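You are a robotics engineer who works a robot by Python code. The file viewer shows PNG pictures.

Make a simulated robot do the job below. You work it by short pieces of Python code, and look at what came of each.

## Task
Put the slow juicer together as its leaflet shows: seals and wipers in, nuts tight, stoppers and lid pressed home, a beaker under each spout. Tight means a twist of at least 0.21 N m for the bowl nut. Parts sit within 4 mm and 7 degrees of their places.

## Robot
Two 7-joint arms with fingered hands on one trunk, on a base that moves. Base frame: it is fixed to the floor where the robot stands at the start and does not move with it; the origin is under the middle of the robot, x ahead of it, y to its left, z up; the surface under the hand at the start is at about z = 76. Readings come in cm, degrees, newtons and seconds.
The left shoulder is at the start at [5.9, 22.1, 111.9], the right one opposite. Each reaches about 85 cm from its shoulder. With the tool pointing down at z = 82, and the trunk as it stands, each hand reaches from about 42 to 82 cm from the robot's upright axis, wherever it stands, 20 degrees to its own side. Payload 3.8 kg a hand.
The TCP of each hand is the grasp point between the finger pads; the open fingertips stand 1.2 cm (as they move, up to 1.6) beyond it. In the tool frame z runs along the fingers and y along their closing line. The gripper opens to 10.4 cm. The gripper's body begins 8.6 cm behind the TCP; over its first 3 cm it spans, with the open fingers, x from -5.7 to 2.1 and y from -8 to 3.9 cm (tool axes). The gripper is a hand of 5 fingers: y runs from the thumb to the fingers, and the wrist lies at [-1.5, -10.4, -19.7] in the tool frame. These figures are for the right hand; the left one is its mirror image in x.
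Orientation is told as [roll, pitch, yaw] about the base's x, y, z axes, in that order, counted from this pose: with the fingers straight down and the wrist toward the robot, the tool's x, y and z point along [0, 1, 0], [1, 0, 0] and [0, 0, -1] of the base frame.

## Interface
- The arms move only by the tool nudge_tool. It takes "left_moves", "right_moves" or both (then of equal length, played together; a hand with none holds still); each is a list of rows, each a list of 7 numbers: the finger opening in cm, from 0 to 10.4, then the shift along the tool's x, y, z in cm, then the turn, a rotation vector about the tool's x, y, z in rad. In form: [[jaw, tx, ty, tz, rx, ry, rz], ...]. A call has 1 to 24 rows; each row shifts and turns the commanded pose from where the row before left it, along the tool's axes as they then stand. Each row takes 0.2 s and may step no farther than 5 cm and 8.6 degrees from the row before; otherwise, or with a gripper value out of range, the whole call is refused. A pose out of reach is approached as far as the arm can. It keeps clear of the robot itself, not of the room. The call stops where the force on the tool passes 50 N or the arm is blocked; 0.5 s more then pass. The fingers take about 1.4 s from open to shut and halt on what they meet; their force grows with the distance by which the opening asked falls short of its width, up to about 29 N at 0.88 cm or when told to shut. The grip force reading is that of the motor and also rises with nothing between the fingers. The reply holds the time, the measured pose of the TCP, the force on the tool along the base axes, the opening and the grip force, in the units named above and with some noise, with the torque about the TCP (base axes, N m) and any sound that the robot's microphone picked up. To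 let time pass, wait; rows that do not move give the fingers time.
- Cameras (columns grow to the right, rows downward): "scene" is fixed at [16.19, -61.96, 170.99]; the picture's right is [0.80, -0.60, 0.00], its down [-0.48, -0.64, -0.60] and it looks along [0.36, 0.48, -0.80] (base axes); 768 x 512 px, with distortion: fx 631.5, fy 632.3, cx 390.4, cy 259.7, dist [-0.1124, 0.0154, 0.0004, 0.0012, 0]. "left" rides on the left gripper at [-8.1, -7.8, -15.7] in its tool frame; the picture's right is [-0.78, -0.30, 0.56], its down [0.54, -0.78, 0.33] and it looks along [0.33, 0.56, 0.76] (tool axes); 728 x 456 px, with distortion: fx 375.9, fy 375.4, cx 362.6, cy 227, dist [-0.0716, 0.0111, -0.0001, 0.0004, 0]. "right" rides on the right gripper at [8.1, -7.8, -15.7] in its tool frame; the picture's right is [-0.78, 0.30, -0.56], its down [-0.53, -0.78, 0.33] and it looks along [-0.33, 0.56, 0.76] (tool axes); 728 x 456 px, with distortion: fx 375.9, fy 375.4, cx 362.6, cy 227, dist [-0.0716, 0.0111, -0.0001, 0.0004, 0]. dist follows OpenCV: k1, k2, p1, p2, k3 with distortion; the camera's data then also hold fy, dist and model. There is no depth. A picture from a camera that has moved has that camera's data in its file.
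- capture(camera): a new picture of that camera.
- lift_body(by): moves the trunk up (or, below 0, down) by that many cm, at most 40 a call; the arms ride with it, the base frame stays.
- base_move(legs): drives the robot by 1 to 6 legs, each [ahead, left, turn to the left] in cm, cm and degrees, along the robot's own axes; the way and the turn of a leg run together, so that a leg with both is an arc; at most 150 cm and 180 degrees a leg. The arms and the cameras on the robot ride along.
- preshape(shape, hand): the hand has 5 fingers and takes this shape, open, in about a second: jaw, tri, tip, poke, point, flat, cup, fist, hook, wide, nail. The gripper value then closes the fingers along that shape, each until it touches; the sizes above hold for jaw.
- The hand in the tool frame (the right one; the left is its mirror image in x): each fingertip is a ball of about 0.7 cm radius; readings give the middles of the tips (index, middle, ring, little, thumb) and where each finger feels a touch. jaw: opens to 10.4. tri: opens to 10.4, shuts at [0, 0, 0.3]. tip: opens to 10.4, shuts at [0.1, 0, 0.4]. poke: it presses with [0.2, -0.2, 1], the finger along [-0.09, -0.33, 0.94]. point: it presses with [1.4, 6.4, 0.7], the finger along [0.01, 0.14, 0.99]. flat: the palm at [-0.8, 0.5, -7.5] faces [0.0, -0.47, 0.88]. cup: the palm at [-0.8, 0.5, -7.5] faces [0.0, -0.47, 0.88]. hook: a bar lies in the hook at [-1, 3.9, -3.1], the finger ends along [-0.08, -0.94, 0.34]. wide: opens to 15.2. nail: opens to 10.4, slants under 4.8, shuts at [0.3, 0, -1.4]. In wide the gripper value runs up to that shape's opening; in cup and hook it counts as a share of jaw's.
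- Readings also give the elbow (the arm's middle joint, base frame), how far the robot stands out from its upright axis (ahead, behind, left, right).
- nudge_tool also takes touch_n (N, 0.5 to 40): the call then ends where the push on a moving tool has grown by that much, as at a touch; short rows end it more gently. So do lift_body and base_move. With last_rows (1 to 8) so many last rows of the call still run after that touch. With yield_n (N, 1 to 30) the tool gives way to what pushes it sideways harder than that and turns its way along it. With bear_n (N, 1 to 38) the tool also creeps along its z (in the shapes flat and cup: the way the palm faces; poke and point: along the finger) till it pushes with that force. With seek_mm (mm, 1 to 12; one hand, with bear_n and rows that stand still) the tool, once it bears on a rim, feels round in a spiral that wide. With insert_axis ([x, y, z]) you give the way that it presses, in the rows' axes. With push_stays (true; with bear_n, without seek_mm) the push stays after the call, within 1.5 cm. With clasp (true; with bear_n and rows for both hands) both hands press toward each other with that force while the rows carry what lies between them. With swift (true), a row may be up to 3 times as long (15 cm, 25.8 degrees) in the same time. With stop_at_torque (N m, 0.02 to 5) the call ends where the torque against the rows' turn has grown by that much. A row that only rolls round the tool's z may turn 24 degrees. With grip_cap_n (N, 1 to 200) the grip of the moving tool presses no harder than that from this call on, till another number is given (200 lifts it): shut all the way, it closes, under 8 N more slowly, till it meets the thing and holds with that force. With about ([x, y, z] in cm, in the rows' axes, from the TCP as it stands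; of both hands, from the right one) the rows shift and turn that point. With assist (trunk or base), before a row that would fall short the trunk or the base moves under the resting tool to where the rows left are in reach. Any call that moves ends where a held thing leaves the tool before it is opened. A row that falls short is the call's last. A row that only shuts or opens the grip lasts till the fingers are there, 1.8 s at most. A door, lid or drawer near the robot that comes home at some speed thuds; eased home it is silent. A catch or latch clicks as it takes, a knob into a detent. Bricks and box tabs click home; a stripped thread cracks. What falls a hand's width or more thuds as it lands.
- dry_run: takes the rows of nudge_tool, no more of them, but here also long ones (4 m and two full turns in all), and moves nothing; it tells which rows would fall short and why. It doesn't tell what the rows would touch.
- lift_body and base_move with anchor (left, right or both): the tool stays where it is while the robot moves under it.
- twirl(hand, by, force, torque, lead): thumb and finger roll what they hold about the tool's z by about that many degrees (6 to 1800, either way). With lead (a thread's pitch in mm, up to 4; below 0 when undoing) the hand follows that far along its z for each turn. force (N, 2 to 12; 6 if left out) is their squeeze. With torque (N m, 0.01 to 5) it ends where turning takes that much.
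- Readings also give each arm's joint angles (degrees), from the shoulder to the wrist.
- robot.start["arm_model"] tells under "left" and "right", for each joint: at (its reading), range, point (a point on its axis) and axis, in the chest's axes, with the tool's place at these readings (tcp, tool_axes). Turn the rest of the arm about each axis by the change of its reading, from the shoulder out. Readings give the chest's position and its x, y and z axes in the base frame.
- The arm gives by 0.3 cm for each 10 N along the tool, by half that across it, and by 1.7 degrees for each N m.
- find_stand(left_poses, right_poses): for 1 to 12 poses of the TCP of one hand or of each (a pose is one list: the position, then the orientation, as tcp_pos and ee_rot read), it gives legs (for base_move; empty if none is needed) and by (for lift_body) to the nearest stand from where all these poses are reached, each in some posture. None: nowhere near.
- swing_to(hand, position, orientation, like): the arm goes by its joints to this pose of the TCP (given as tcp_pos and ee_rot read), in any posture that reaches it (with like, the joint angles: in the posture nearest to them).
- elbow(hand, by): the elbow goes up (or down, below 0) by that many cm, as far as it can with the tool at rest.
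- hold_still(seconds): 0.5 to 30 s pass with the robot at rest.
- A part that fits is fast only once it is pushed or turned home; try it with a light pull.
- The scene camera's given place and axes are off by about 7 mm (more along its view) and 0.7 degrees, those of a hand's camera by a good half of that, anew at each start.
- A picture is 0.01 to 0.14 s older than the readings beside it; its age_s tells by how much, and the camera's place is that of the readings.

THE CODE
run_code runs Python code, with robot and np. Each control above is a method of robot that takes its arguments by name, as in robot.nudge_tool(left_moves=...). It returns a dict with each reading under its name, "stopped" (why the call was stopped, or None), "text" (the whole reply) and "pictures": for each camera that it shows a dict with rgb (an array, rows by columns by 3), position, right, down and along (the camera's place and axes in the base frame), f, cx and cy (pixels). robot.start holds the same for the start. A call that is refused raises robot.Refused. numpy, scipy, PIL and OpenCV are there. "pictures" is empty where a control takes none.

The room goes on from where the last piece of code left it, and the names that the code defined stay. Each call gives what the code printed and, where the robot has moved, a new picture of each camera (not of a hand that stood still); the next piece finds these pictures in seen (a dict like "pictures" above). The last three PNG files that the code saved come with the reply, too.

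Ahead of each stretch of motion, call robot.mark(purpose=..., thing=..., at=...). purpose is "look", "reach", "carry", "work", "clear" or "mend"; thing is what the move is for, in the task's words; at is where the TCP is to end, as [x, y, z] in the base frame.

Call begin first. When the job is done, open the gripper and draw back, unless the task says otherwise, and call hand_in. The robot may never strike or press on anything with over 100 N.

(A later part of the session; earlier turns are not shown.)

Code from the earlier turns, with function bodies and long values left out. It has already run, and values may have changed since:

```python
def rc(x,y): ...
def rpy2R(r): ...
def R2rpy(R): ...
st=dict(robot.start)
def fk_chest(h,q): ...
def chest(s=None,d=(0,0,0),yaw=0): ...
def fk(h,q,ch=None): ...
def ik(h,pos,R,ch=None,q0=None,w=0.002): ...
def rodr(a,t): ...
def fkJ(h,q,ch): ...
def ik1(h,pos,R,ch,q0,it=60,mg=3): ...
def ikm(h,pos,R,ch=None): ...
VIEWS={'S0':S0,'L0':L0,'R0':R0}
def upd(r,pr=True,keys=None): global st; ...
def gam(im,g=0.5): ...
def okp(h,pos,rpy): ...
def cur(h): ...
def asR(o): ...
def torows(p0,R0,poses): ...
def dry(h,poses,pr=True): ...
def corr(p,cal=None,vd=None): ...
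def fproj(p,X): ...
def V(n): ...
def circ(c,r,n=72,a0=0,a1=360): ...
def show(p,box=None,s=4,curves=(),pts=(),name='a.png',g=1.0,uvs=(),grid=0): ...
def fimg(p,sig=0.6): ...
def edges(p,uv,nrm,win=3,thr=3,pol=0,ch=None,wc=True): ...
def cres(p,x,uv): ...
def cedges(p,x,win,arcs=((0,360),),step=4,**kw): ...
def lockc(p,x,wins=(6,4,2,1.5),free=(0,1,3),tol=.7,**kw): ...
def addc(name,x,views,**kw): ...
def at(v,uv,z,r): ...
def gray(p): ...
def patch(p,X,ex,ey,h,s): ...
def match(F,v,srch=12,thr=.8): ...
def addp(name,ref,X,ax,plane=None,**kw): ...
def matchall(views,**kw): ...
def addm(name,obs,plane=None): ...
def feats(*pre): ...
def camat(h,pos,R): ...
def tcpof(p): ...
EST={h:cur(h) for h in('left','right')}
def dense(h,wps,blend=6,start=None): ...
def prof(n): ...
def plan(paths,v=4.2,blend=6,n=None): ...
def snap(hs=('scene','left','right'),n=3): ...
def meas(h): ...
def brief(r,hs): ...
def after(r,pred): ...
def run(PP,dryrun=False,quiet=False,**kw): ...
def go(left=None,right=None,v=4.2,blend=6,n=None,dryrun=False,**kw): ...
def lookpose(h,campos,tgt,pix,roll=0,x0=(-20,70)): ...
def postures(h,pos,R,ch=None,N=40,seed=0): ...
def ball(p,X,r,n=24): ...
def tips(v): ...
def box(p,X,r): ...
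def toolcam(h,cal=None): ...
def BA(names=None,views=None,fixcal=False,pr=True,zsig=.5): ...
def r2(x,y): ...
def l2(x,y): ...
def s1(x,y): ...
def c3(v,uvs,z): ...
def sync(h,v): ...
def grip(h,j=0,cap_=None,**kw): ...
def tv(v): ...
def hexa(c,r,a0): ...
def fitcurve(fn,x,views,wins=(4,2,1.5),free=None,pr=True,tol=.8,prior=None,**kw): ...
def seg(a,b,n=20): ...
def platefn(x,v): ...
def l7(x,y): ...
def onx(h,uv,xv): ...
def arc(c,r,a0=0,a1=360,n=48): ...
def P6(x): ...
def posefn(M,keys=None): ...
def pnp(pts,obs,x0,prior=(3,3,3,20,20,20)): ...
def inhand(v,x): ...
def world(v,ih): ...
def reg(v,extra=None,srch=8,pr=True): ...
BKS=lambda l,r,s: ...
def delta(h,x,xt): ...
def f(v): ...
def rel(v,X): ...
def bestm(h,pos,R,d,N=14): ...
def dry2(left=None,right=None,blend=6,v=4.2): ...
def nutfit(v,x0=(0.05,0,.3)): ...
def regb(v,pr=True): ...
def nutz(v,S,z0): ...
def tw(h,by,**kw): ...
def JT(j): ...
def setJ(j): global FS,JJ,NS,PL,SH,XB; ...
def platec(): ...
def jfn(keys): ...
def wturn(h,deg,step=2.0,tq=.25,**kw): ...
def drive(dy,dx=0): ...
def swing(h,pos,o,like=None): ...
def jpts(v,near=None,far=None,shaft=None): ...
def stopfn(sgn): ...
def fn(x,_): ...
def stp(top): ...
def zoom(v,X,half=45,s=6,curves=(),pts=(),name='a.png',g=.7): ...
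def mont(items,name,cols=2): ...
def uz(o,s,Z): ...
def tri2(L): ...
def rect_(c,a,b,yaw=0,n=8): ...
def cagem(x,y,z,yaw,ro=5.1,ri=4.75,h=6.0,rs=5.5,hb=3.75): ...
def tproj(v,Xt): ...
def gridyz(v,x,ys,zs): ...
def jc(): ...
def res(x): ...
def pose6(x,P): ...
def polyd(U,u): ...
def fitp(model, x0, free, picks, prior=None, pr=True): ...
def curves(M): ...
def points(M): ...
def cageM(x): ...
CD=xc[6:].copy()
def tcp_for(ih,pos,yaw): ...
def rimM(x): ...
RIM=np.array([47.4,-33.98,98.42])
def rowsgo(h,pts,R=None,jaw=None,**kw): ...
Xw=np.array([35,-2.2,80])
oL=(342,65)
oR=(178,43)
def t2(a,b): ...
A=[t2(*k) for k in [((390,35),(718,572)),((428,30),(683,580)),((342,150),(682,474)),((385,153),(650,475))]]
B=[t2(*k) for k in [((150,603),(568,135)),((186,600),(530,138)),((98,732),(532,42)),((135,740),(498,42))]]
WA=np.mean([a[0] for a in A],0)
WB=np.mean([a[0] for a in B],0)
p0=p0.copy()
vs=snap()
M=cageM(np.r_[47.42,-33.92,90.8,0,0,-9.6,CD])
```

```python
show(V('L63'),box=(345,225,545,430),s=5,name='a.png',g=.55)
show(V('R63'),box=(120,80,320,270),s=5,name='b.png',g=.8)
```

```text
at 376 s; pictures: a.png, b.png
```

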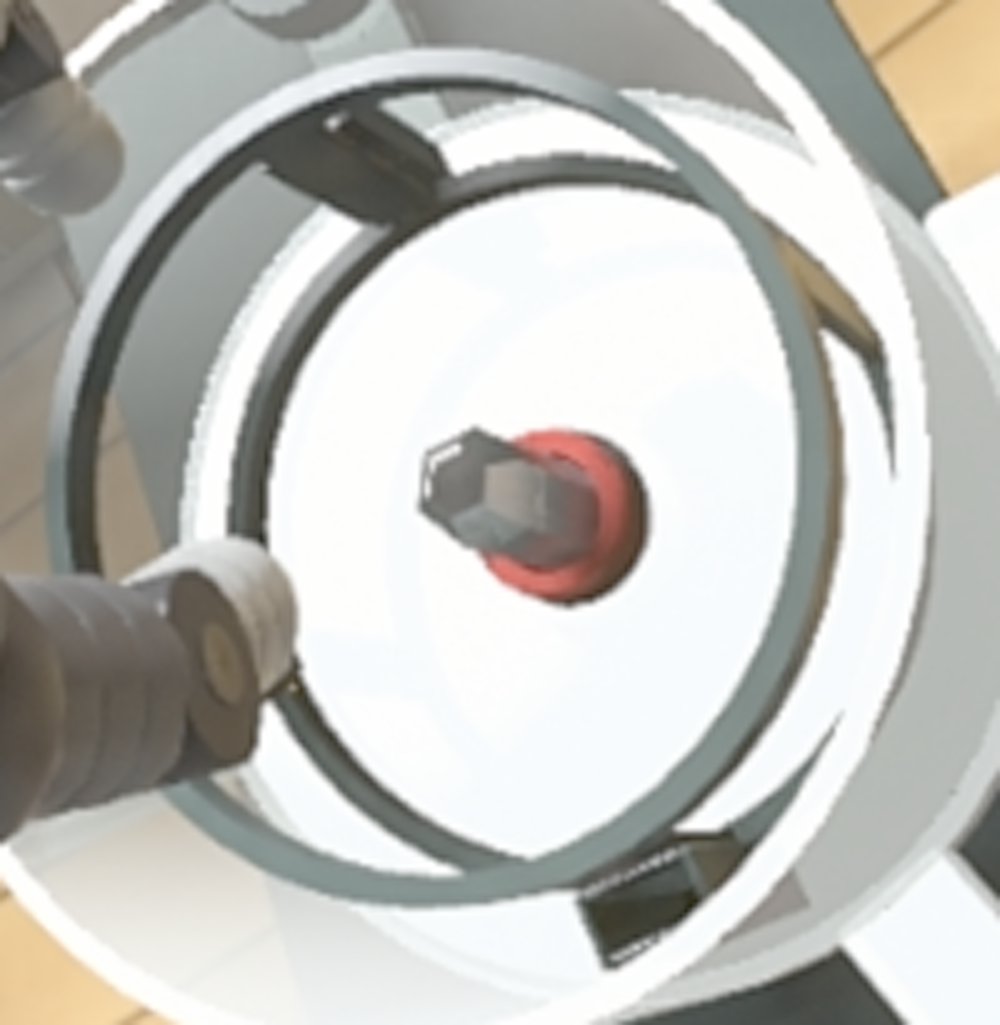

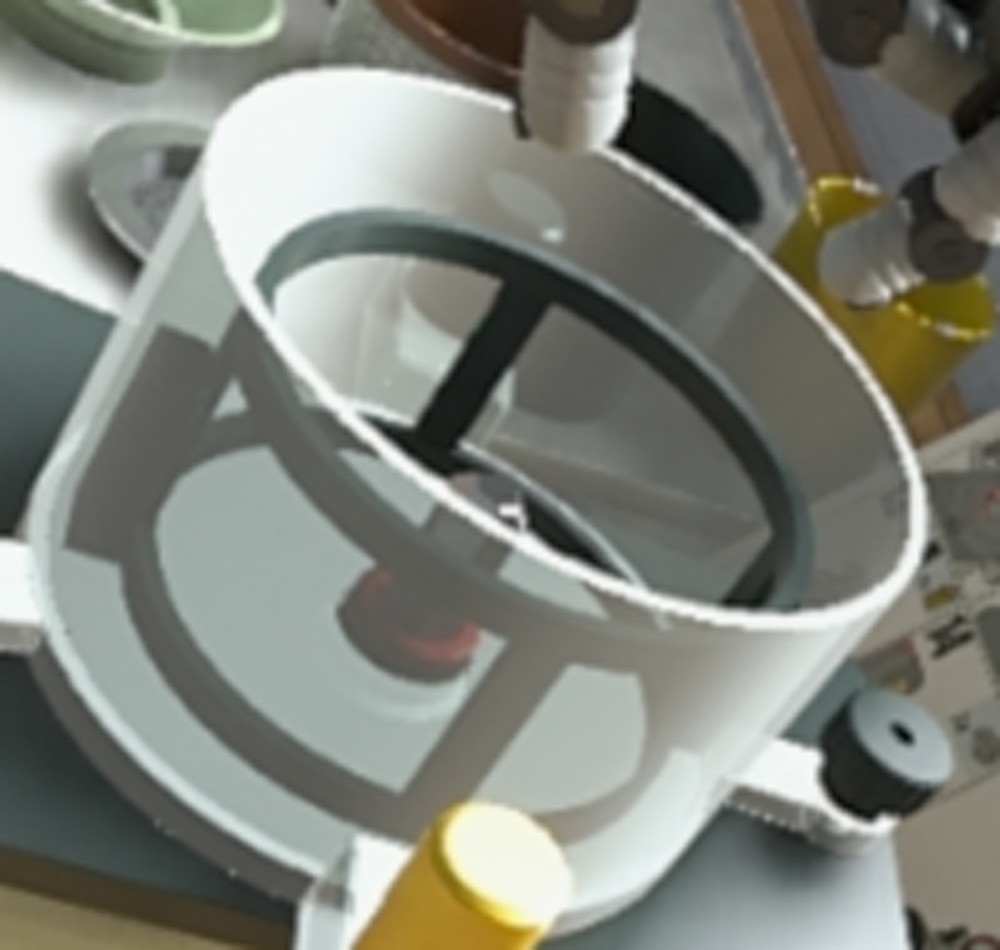

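```python
reg('R63')
pk=[('L63',(345,225),5,dict(to=[(47,490),(70,340),(150,200),(300,82),(450,46),(560,62),(680,138),(165,800),(260,872),(400,905)],
 ti=[(798,450),(790,580),(735,705),(640,810),(540,860),(420,877),(300,850),(785,350),(740,250)],
 tob=[(846,480),(830,620),(770,735)],tib=[(97,470),(120,350),(180,240),(420,92),(480,90)],
 bi=[(268,500),(290,385),(370,268),(470,205),(580,184),(670,197)],
 ol=(607,968),il=(576,893),ir=(682,843),bir=(775,835) if False else None,br=(808,905))),
 ('R63',(120,80),5,dict(to=[(262,268),(300,228),(380,207),(470,222),(600,275),(720,365),(795,470),(812,540)],bo=[(122,585),(150,675),(240,775),(350,838)],br=(65,545)))]
pk[0][3].pop('bir')
xg=fitp(cageM,np.r_[47.5,-33.9,90.8,0,0,-9.6,CD],[0,1,2,5],pk)
xg6=fitp(cageM,xg,[0,1,2,3,4,5],pk)
def sealM(x): return dict(o=circ([x[0],x[1],91.15],1.25,n=145))
M=cageM(xg)
show(V('L63'),box=(345,225,545,430),s=5,name='a.png',g=.55,curves=[M[k] for k in('to','ti','bi','nbox','fbox')]+[circ([47.5,-33.88,94.5],.45),circ([47.5,-33.88,93.9],.72),circ([47.5,-33.88,90.85],1.2)],pts=[M['br']])
show(V('R63'),box=(120,80,320,270),s=5,name='b.png',g=.8,curves=[M[k] for k in('to','bo','nbox','fbox')]+[circ([47.5,-33.88,94.5],.45),circ([47.5,-33.88,90.85],1.2)],pts=[M['br']])
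```

```text
R63 n 19 med 0.09 [-0.04 -0.04  0.05  0.   -0.03  0.03]
fit [ 47.44 -34.02  91.07   0.     0.    -7.8    5.17   4.83   5.64   0.68   5.16   6.04   0.77   3.82] rms 1.44 max 5.6
fit [ 47.55 -33.98  90.98   0.31  -1.3   -8.06   5.17   4.83   5.64   0.68   5.16   6.04   0.77   3.82] rms 1.23 max 5.04
at 376 s; pictures: a.png, b.png
```

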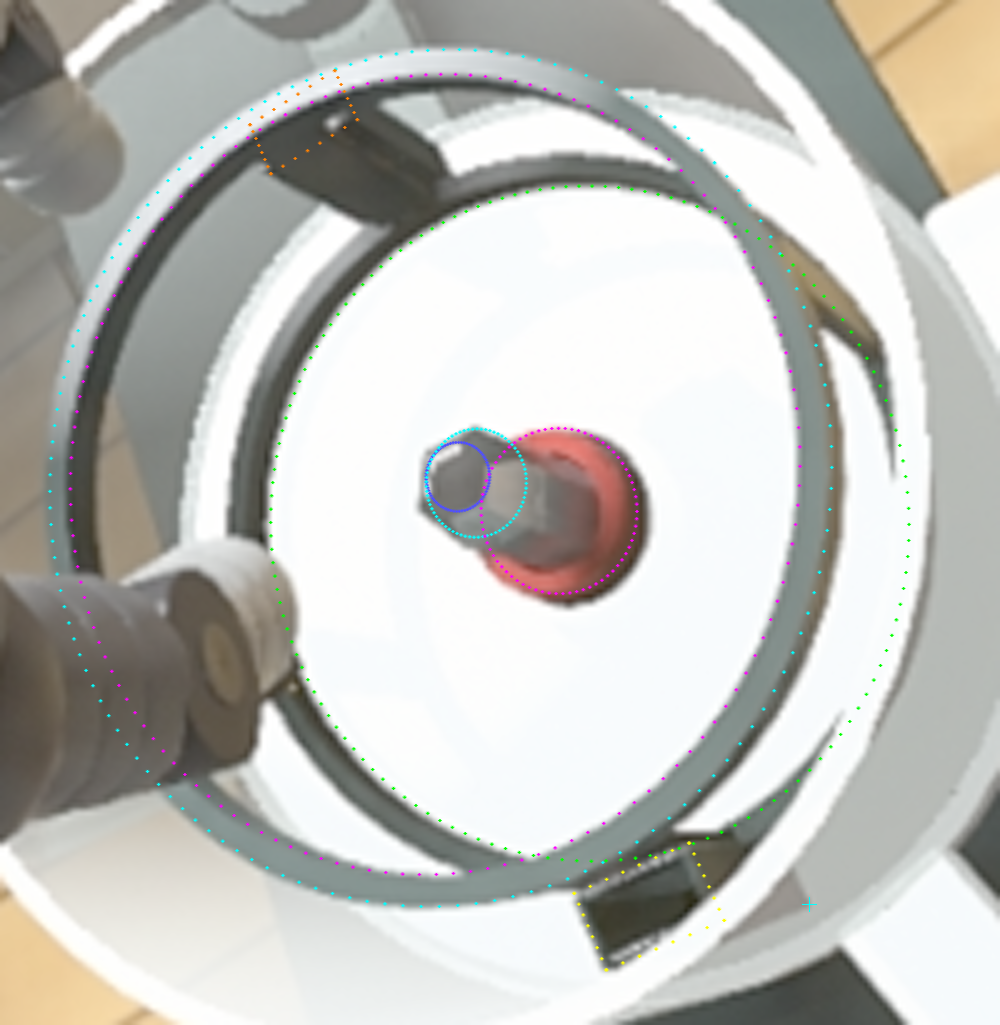

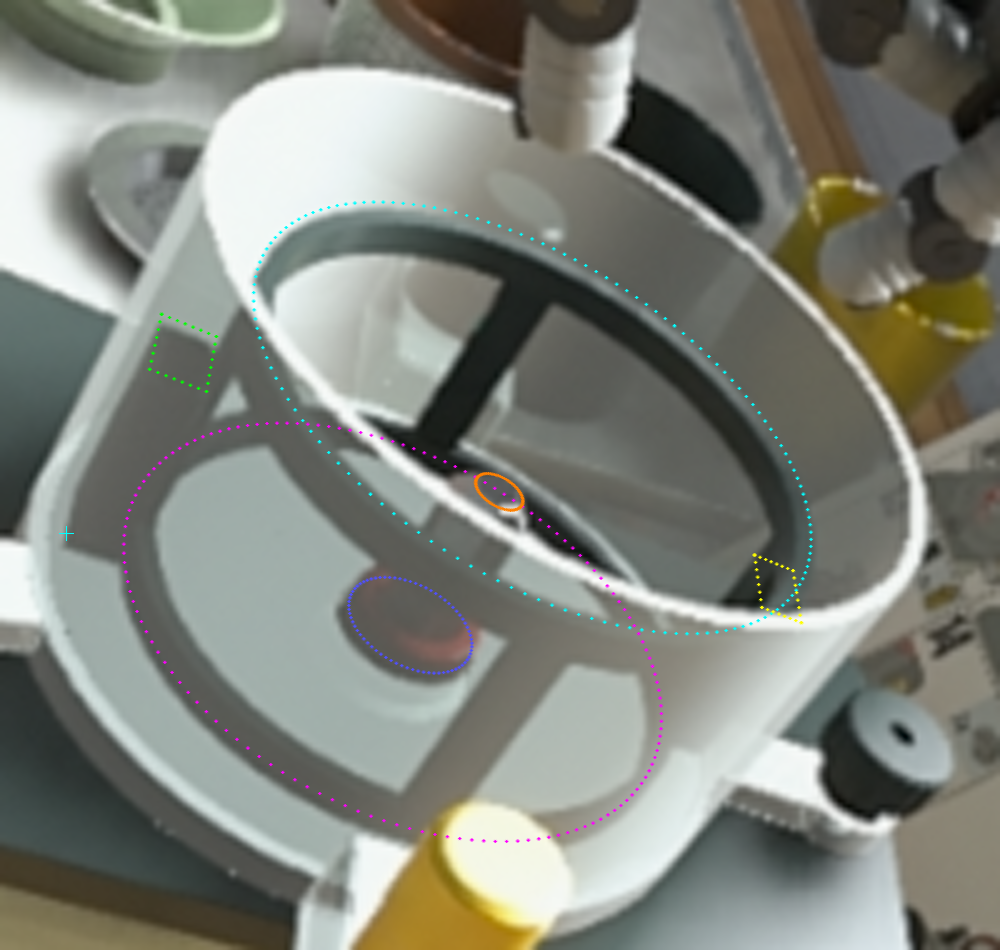

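```python
robot.mark(purpose='reach',thing='wiper',at=[35.5,-4.2,82.4])
W=[([45,-18,101.5],-4,2.6),([38.5,-5.5,91],0,2.6),([35.55,-4.2,86.5],0,2.6),([35.55,-4.2,84.6],0,2.6)]
dry2(left=W,blend=3)
go(left=W,blend=3)
vs=snap(('scene','left')); reg(vs[1]); v=vs[1]
def wipM(x,L=6.05,a=.185,b=.56):
    M=dict(top=rect_([0,0,0],a,b),bot=rect_([0,0,-L],a,b))
    for n_,(sx,sy) in dict(pp=(1,1),pm=(1,-1),mp=(-1,1),mm=(-1,-1)).items():
        M[n_]=np.array([sx*a,sy*b,0]); M['b'+n_]=np.array([sx*a,sy*b,-L]); M['e'+n_]=seg([sx*a,sy*b,0],[sx*a,sy*b,-L],30)
    return {k:pose6(x,m) for k,m in M.items()}
M=wipM(np.r_[WA,0,0,0])
print(tcpof(VIEWS[v])[0],st['left_fingertips'])
show(V(v),box=(320,230,480,380),s=6,curves=curves(M),name='a.png',g=.9)
```

```text
12 ['every row is in reach']
left tcp [35.71, -4.14, 84.43] [-0.1, -0.3, 0.0] F [-0.3, 0.5, -0.4] T [-0.03, 0.01, 0.01] open 2.77 grip 0.1 q [98.2, 37.5, -106.2, 141.3, 39.7, -91.3, 108.0] est [35.6  -4.2  84.53] [-0.05 -0.12  0.03]
  > left joints allow a turn about the tool's z of: [270.0, -70.0]
  > stops so far: 1
views ['S64', 'L64']
L64 n 4 med 0.26 [0.02 0.05 0.02 0.06 0.02 0.09]
[35.67 -4.24 84.31] [[0.03, 2.02, 0.43], [0.85, -0.33, -4.75], [2.52, -0.66, -5.53], [3.65, -0.8, -6.24], [0.03, -2.1, 0.33]]
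at 379 s; pictures: scene, left, a.png
```

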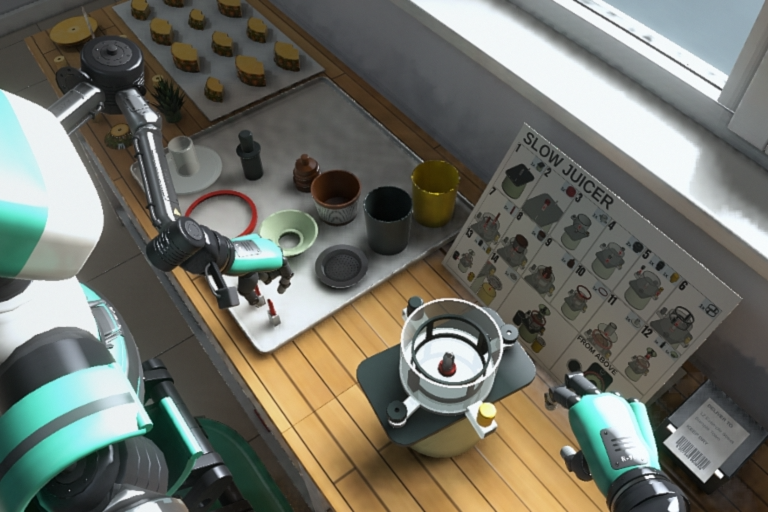

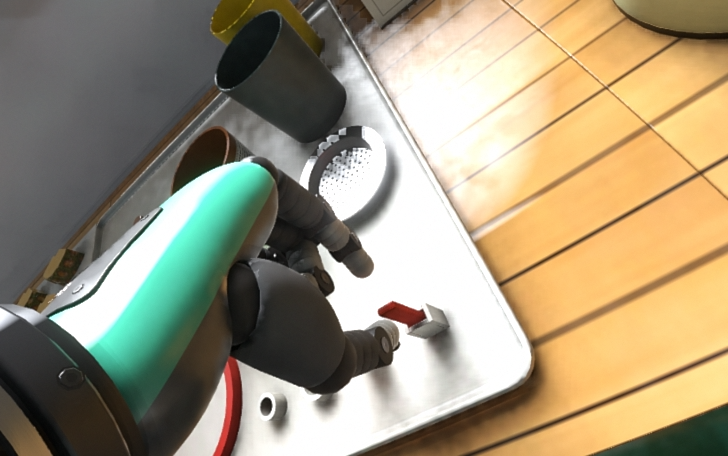

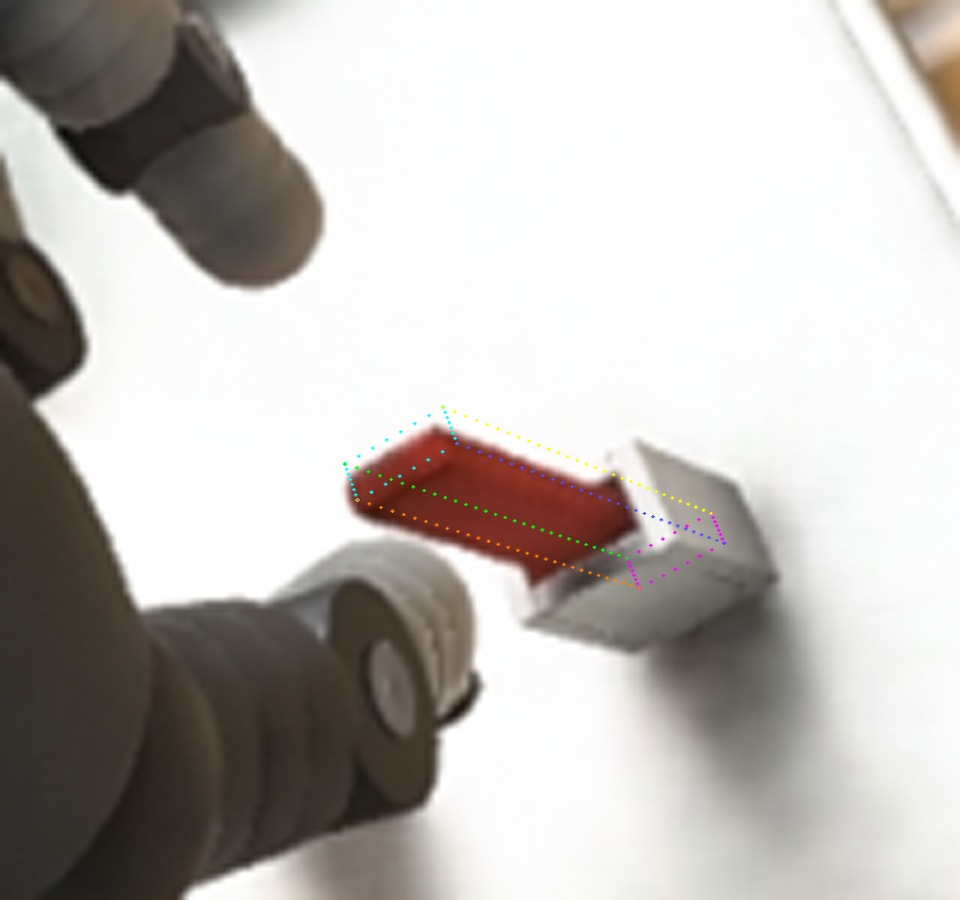

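```python
pk=[(v,(320,230),6,dict(pm=(437,426),mm=(452,462),pp=(347,479),mp=(357,513),epm=[(520,457),(590,485)],emp=[(450,543),(515,567)]))]
xa=fitp(wipM,np.r_[WA,0,0,0],[0,1,3,4,5],pk,prior={3:(0,1),4:(0,1),5:(0,2)})
X=rel(v,xa[:3]); print(X)
tgt=np.array([X[0]+0.0,X[1],X[2]-.55+.37])
go(left=[(tgt+[0,0,1.2],0),(tgt,0)],n=4,blend=.3)
grip('left',0,8)
vs=snap(('left',)); v=vs[0]
print(tcpof(VIEWS[v])[0])
show(V(v),box=(320,230,480,380),s=6,name='a.png',g=.9)
```

```text
fit [35.33 -4.13 82.58 -0.51  0.99 -1.53] rms 0.38 max 0.75
[35.26 -4.09 82.69]
left tcp [35.37, -4.11, 82.4] [-0.1, -0.3, 0.0] F [-0.2, -0.4, -0.6] T [0.0, 0.0, 0.02] open 2.77 grip 0.1 q [96.6, 36.8, -109.4, 140.4, 36.0, -90.3, 109.5] est [35.31 -4.09 82.49] [-0.02 -0.11  0.02]
  > left joints allow a turn about the tool's z of: [70.0, -70.0]
  > stops so far: 1
left tcp [35.34, -4.19, 82.57] [-0.1, -0.3, 0.1] F [1.3, 0.6, 0.6] T [0.05, -0.01, 0.05] open 0.33 grip 8.0 q [96.6, 36.6, -109.4, 140.3, 35.9, -90.4, 109.6] est [35.32 -4.1  82.48] [-0.03 -0.18  0.05]
  > left_mean force: [0.38, 0.06, 0.04]
  > left_touch: [[-0.19, 0.14, 0.37], -, -, -, [-0.06, -0.38, 0.2]]
  > right_mean force: [-0.08, 0.14, 0.09]
  > left joints allow a turn about the tool's z of: [70.0, -70.0]
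  > stops so far: 1
[[-0.26, 0.46, 0.41], [0.94, -0.31, -5.61], [2.53, -0.63, -6.25], [3.66, -0.66, -6.96], [-0.01, -0.93, 0.23]]
views ['L65']
[35.34 -4.05 82.37]
at 383 s; pictures: scene, left, a.png
```

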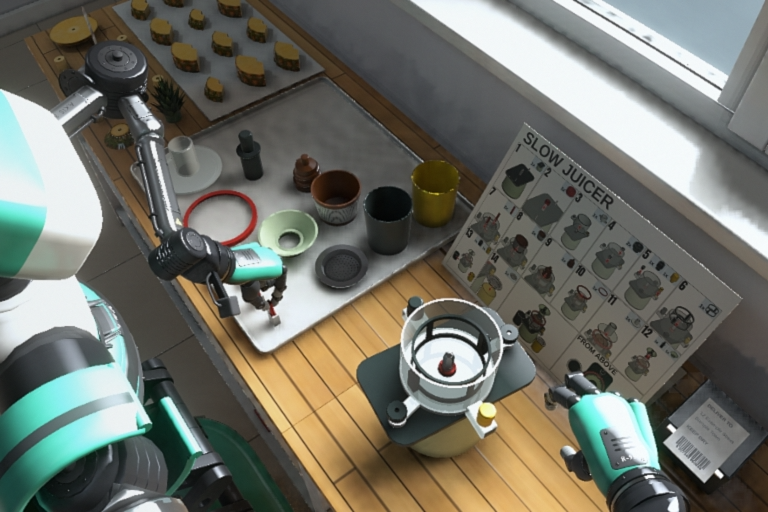

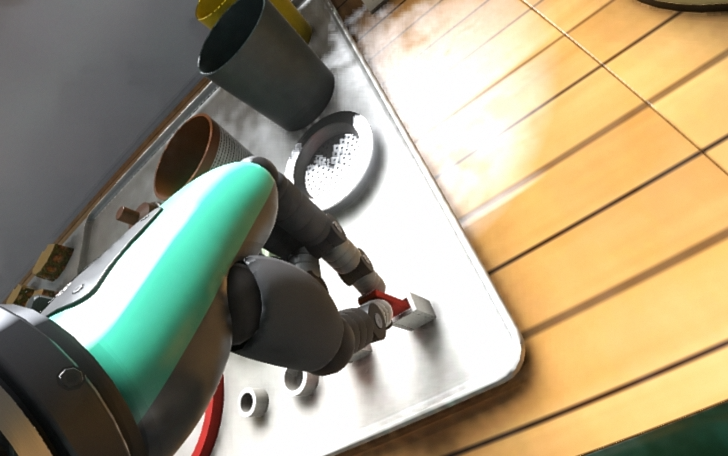

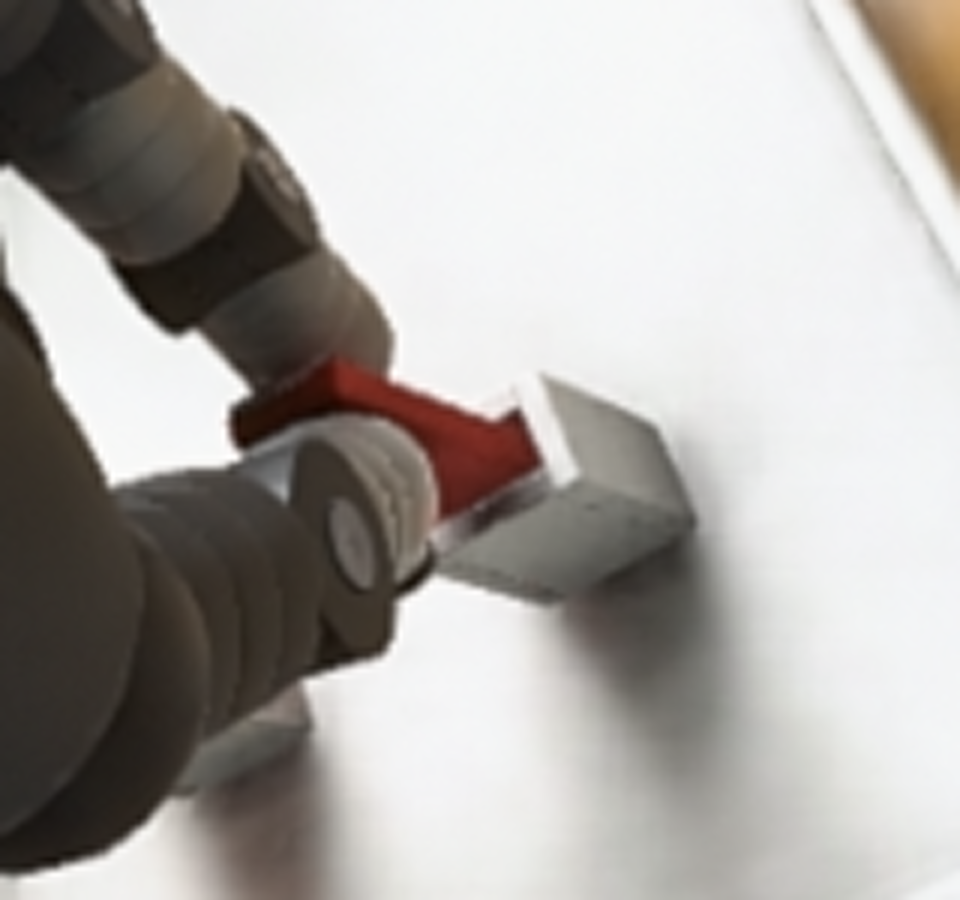

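```python
e_=np.array([np.cos(np.radians(xg[5])),np.sin(np.radians(xg[5])),0])
SN=xg[:3]-5.6*e_+[0,0,3.7]; SF=xg[:3]+5.6*e_+[0,0,3.7]; print(SN,SF)
robot.mark(purpose='carry',thing='wiper',at=[42.0,-33.2,99.6])
p0,R0=EST['left']; p0=p0.copy()
W=[(p0+[0,0,4.6],0),([39,-7,94],-2),([42,-22,106],-7.8),([SN[0]+.1,SN[1],106.5],-7.8),([SN[0]+.1,SN[1],105.2],-7.8)]
dry2(left=W,blend=2)
go(left=W,blend=2,v=3.8)
vs=snap(); reg(vs[1]); reg(vs[2]); v=vs[1]
tp,tR=tcpof(VIEWS[v]); print(tp)
M=wipM(np.r_[tp+[-.1,0,.2],0,0,-7.8]); Mc=cageM(xg)
show(V(v),box=(330,230,490,380),s=6,curves=curves(M)+[Mc['nbox']],name='a.png',g=.9)
zoom(vs[2],tp+[0,0,-4.5],half=75,s=6,curves=curves(M)+[Mc['nbox']],name='b.png',g=.9)
```

```text
[ 41.89 -33.26  94.77] [ 52.99 -34.78  94.77]
13 ['every row is in reach']
left tcp [42.13, -33.47, 105.53] [-0.3, 0.0, -8.0] F [0.6, 0.1, 5.7] T [-0.03, -0.01, 0.02] open 0.29 grip 5.1 q [124.0, -16.7, -87.7, 74.7, 76.8, -87.5, 84.6] est [ 42.04 -33.3  105.3 ] [-0.08  0.01 -7.84]
  > left_touch: [[-0.22, -0.11, 0.52], -, -, -, -]
  > left joints allow a turn about the tool's z of: [120.0, -10.0]
  > stops so far: 1
views ['S66', 'L66', 'R66']
L66 n 41 med 0.08 [ 0.1  -0.03 -0.12  0.03  0.11  0.07]
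R66 n 19 med 0.09 [-0.04  0.   -0.01  0.01 -0.04 -0.01]
[ 42.07 -33.41 105.5 ]
at 386 s; pictures: scene, left, a.png, b.png
```

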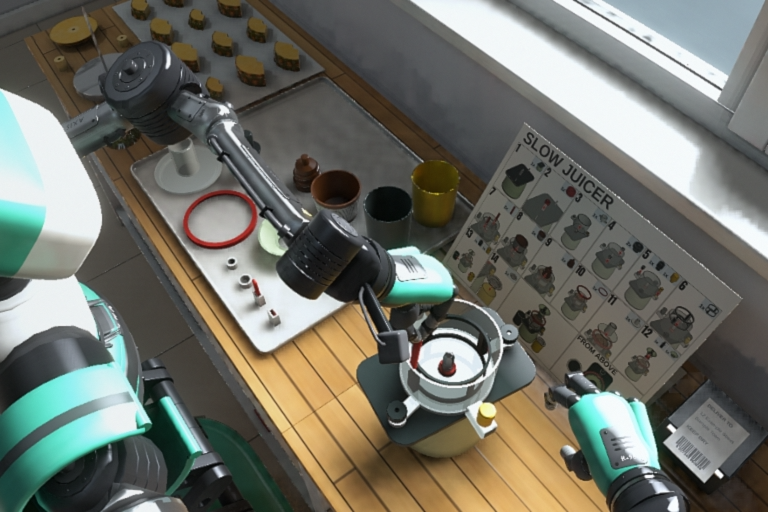

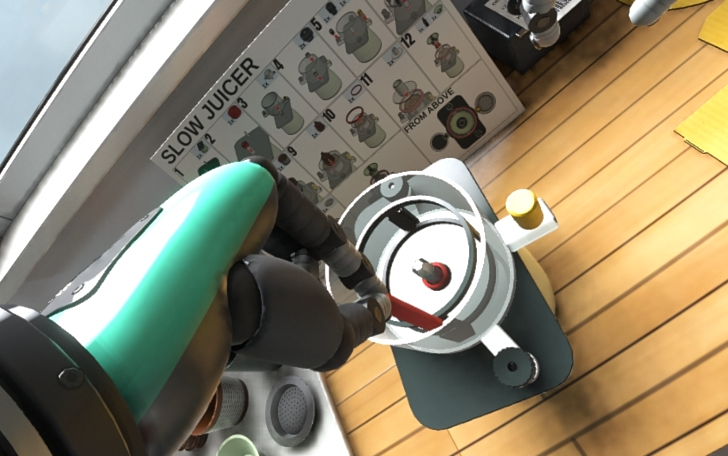

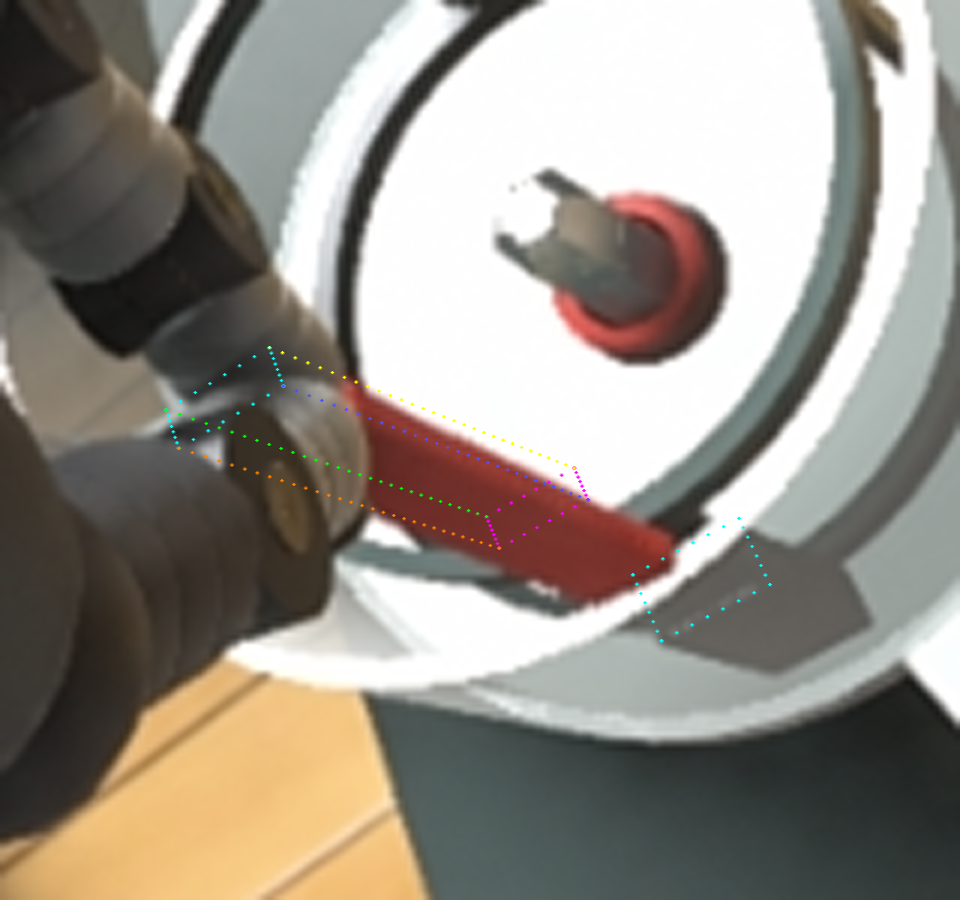

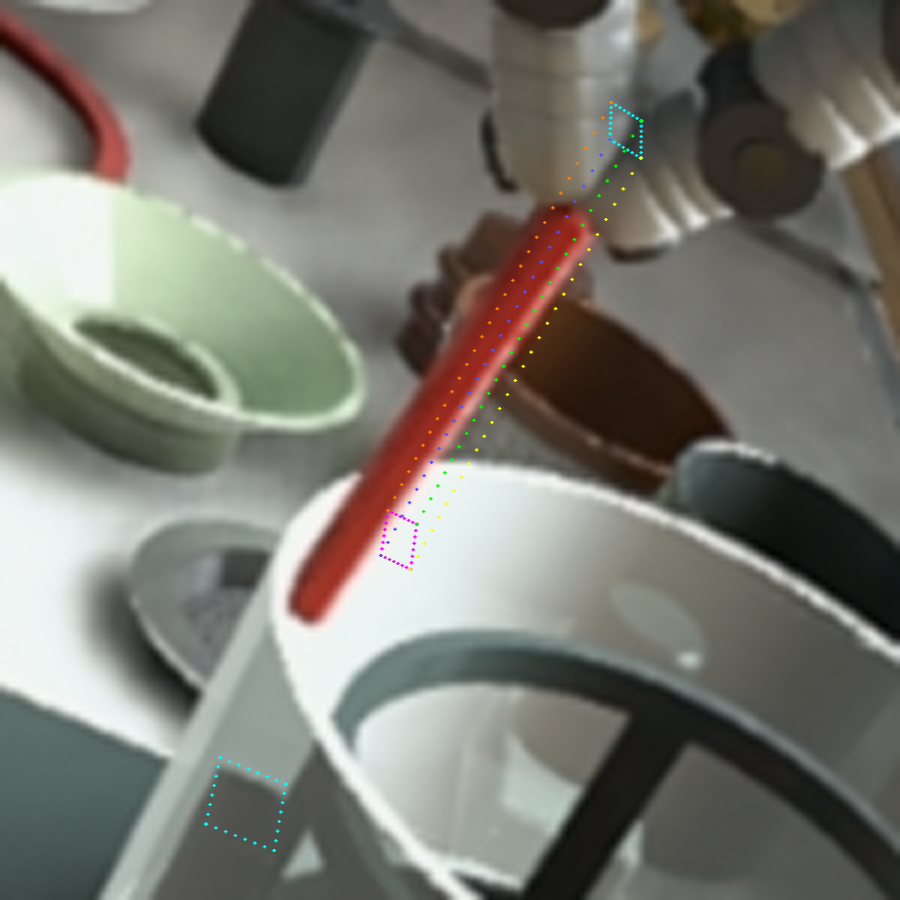

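```python
print(st['text'][:700])
oR=zoom('R66',tp+[0,0,-4.5],half=75,s=6,name='b.png',g=.9); print(oR)
show(V('L66'),box=(370,280,460,345),s=11,name='a.png',g=.8)
q=V('R66'); show(q,box=(oR[0]+35,oR[1]+15,oR[0]+120,oR[1]+120),s=9,name='b.png',g=.8)
oS=zoom('S66',tp+[0,0,-4.5],half=30,s=14,name='c.png',g=.8); print(oS)
```

```text
t: 386.0
left_tcp_pos: [42.13, -33.47, 105.53]
left_ee_rot: [-0.3, 0.0, -8.0]
left_wrist_force: [0.6, 0.1, 5.7]
left_ft_torque: [-0.03, -0.01, 0.02]
left_opening: 0.29
left_finger_force: 5.1
left_shape: tip
left_fingertips: [[-0.29, 0.23, 0.27], [0.89, -0.25, -5.81], [2.54, -0.44, -6.51], [3.66, -0.66, -7.0], [-0.13, -0.74, 0.18]]
left_touch: [[-0.22, -0.11, 0.52], -, -, -, -]
left_joint angles: [124.0, -16.7, -87.7, 74.7, 76.8, -87.5, 84.6]
left_elbow: [30.78, 2.68, 123.41]
right_tcp_pos: [47.73, -51.73, 104.04]
right_ee_rot: [-0.1, -24.7, 60.9]
right_wrist_force: [0.3, -0.6, -0.2]
right_ft_torque: [0.01, -0.02, -0.05]
right_opening: 3.73
right_finger_force: 0.1
right_shape: tri
right_finge
(116, 18)
(387, 320)
at 386 s; pictures: a.png, b.png, c.png
```

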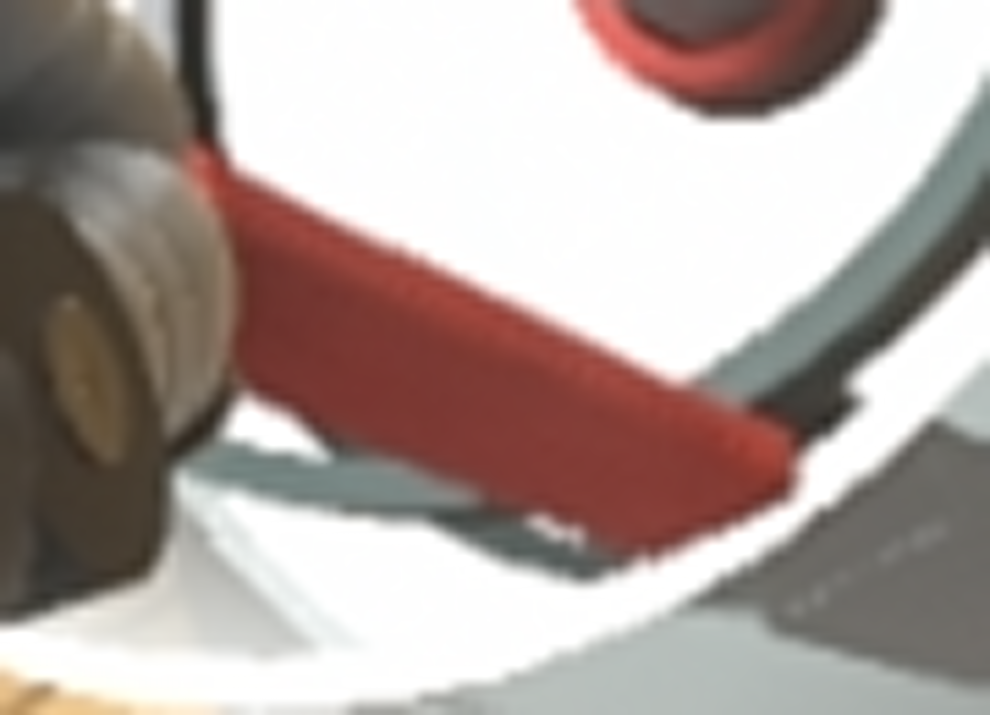

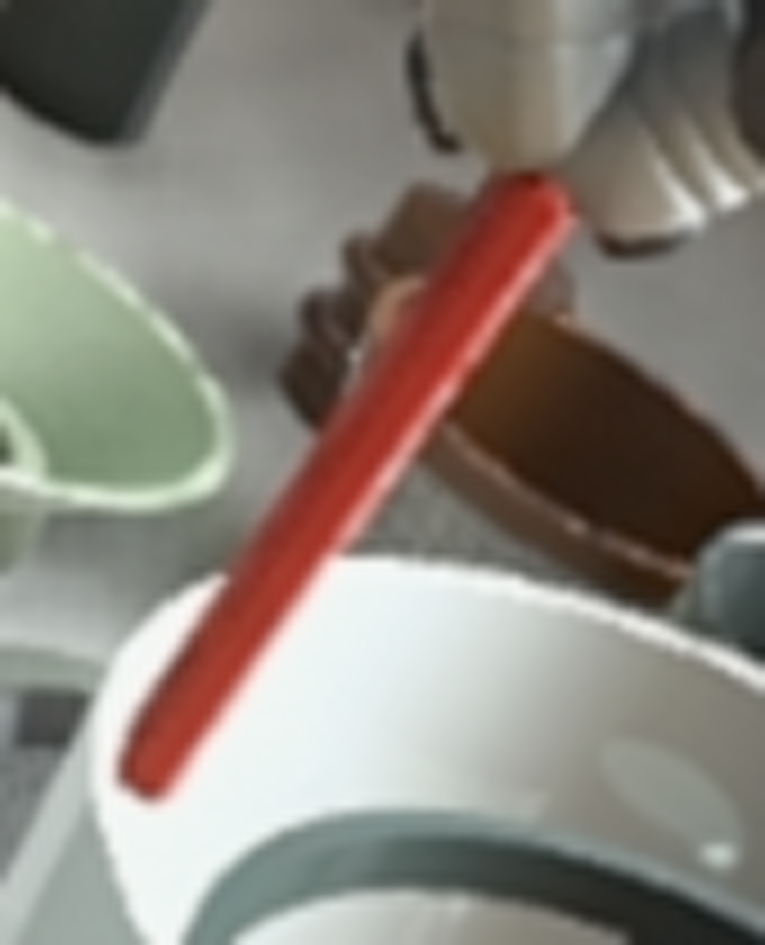

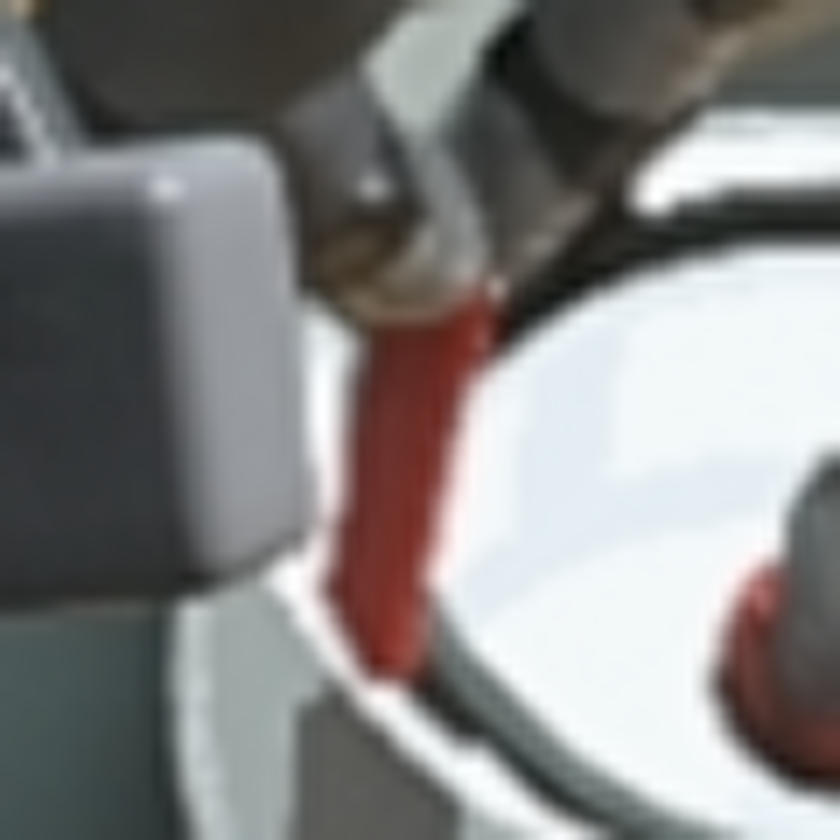

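```python
vs=snap(n=6); reg(vs[1]); reg(vs[2]); print(vs)
vS,vL,vR=vs
def wipM2(x):
    M=wipM(x,L=x[6],a=x[7],b=x[8]); return M
pk=[(vL,(370,280),11,dict(epm=[(260,187),(400,250),(550,320),(700,386)],emp=[(270,405),(420,465),(600,537)],bpm=(800,432),bmp=(630,562),pm=(200,140),bot=[(700,538),(770,508)])),
 (vR,(151,33),9,dict(emp=[(430,265),(330,420),(230,580),(160,690)],epm=[(520,285),(400,465),(300,615),(210,740)],bpm=(165,803),bmm=(122,785),pm=(578,212))),
 (vS,(387,320),14,dict(epm=[(480,370),(450,490),(428,620)],emp=[(355,380),(340,480)],bmm=(372,682),bmp=(325,590),bpm=(418,672)))]
x0=np.r_[42.0,-33.5,104.7,0,6,-7.8,6.2,.185,.56]
xw_=fitp(wipM2,x0,[0,1,2,3,4,5,6],pk)
M=wipM2(xw_)
for k in('bmm','bmp','bpm','bpp','mm','pp'): print(k,M[k],np.hypot(*(M[k][:2]-RIM[:2])).round(2))
tp,tR=tcpof(VIEWS[vL]); print('tcp',tp,'tips',tp+np.array(st['left_fingertips'])[[0,4]]@tR.T)
cs=curves(M)+[circ(RIM,6.27,n=400),circ(RIM,6.58,n=400)]
show(V(vL),box=(370,280,460,355),s=11,name='a.png',g=2.0,curves=cs)
show(V(vR),box=(151,33,236,138),s=9,name='b.png',g=1.5,curves=cs)
show(V(vS),box=(387,320,447,380),s=14,name='c.png',g=1.3,curves=cs)
```

```text
views ['S67', 'L67', 'R67']
L67 n 41 med 0.08 [ 0.1  -0.03 -0.12  0.03  0.11  0.07]
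R67 n 19 med 0.09 [-0.04  0.   -0.01  0.01 -0.04 -0.01]
['S67', 'L67', 'R67']
fit [ 41.88 -33.5  104.68  -1.5    4.94 -10.28   6.25   0.18   0.56] rms 0.67 max 2.0
bmm [ 41.04 -34.09  98.49] 6.36
bmp [ 41.23 -32.98  98.46] 6.25
bpm [ 41.4  -34.15  98.45] 6.0
bpp [ 41.6  -33.05  98.43] 5.88
mm [ 41.59 -34.02 104.71] 5.81
pp [ 42.16 -32.99 104.65] 5.34
tcp [ 42.07 -33.41 105.5 ] tips [[ 42.26 -33.73 105.23]
 [ 41.32 -33.44 105.32]]
at 386 s; pictures: a.png, b.png, c.png
```

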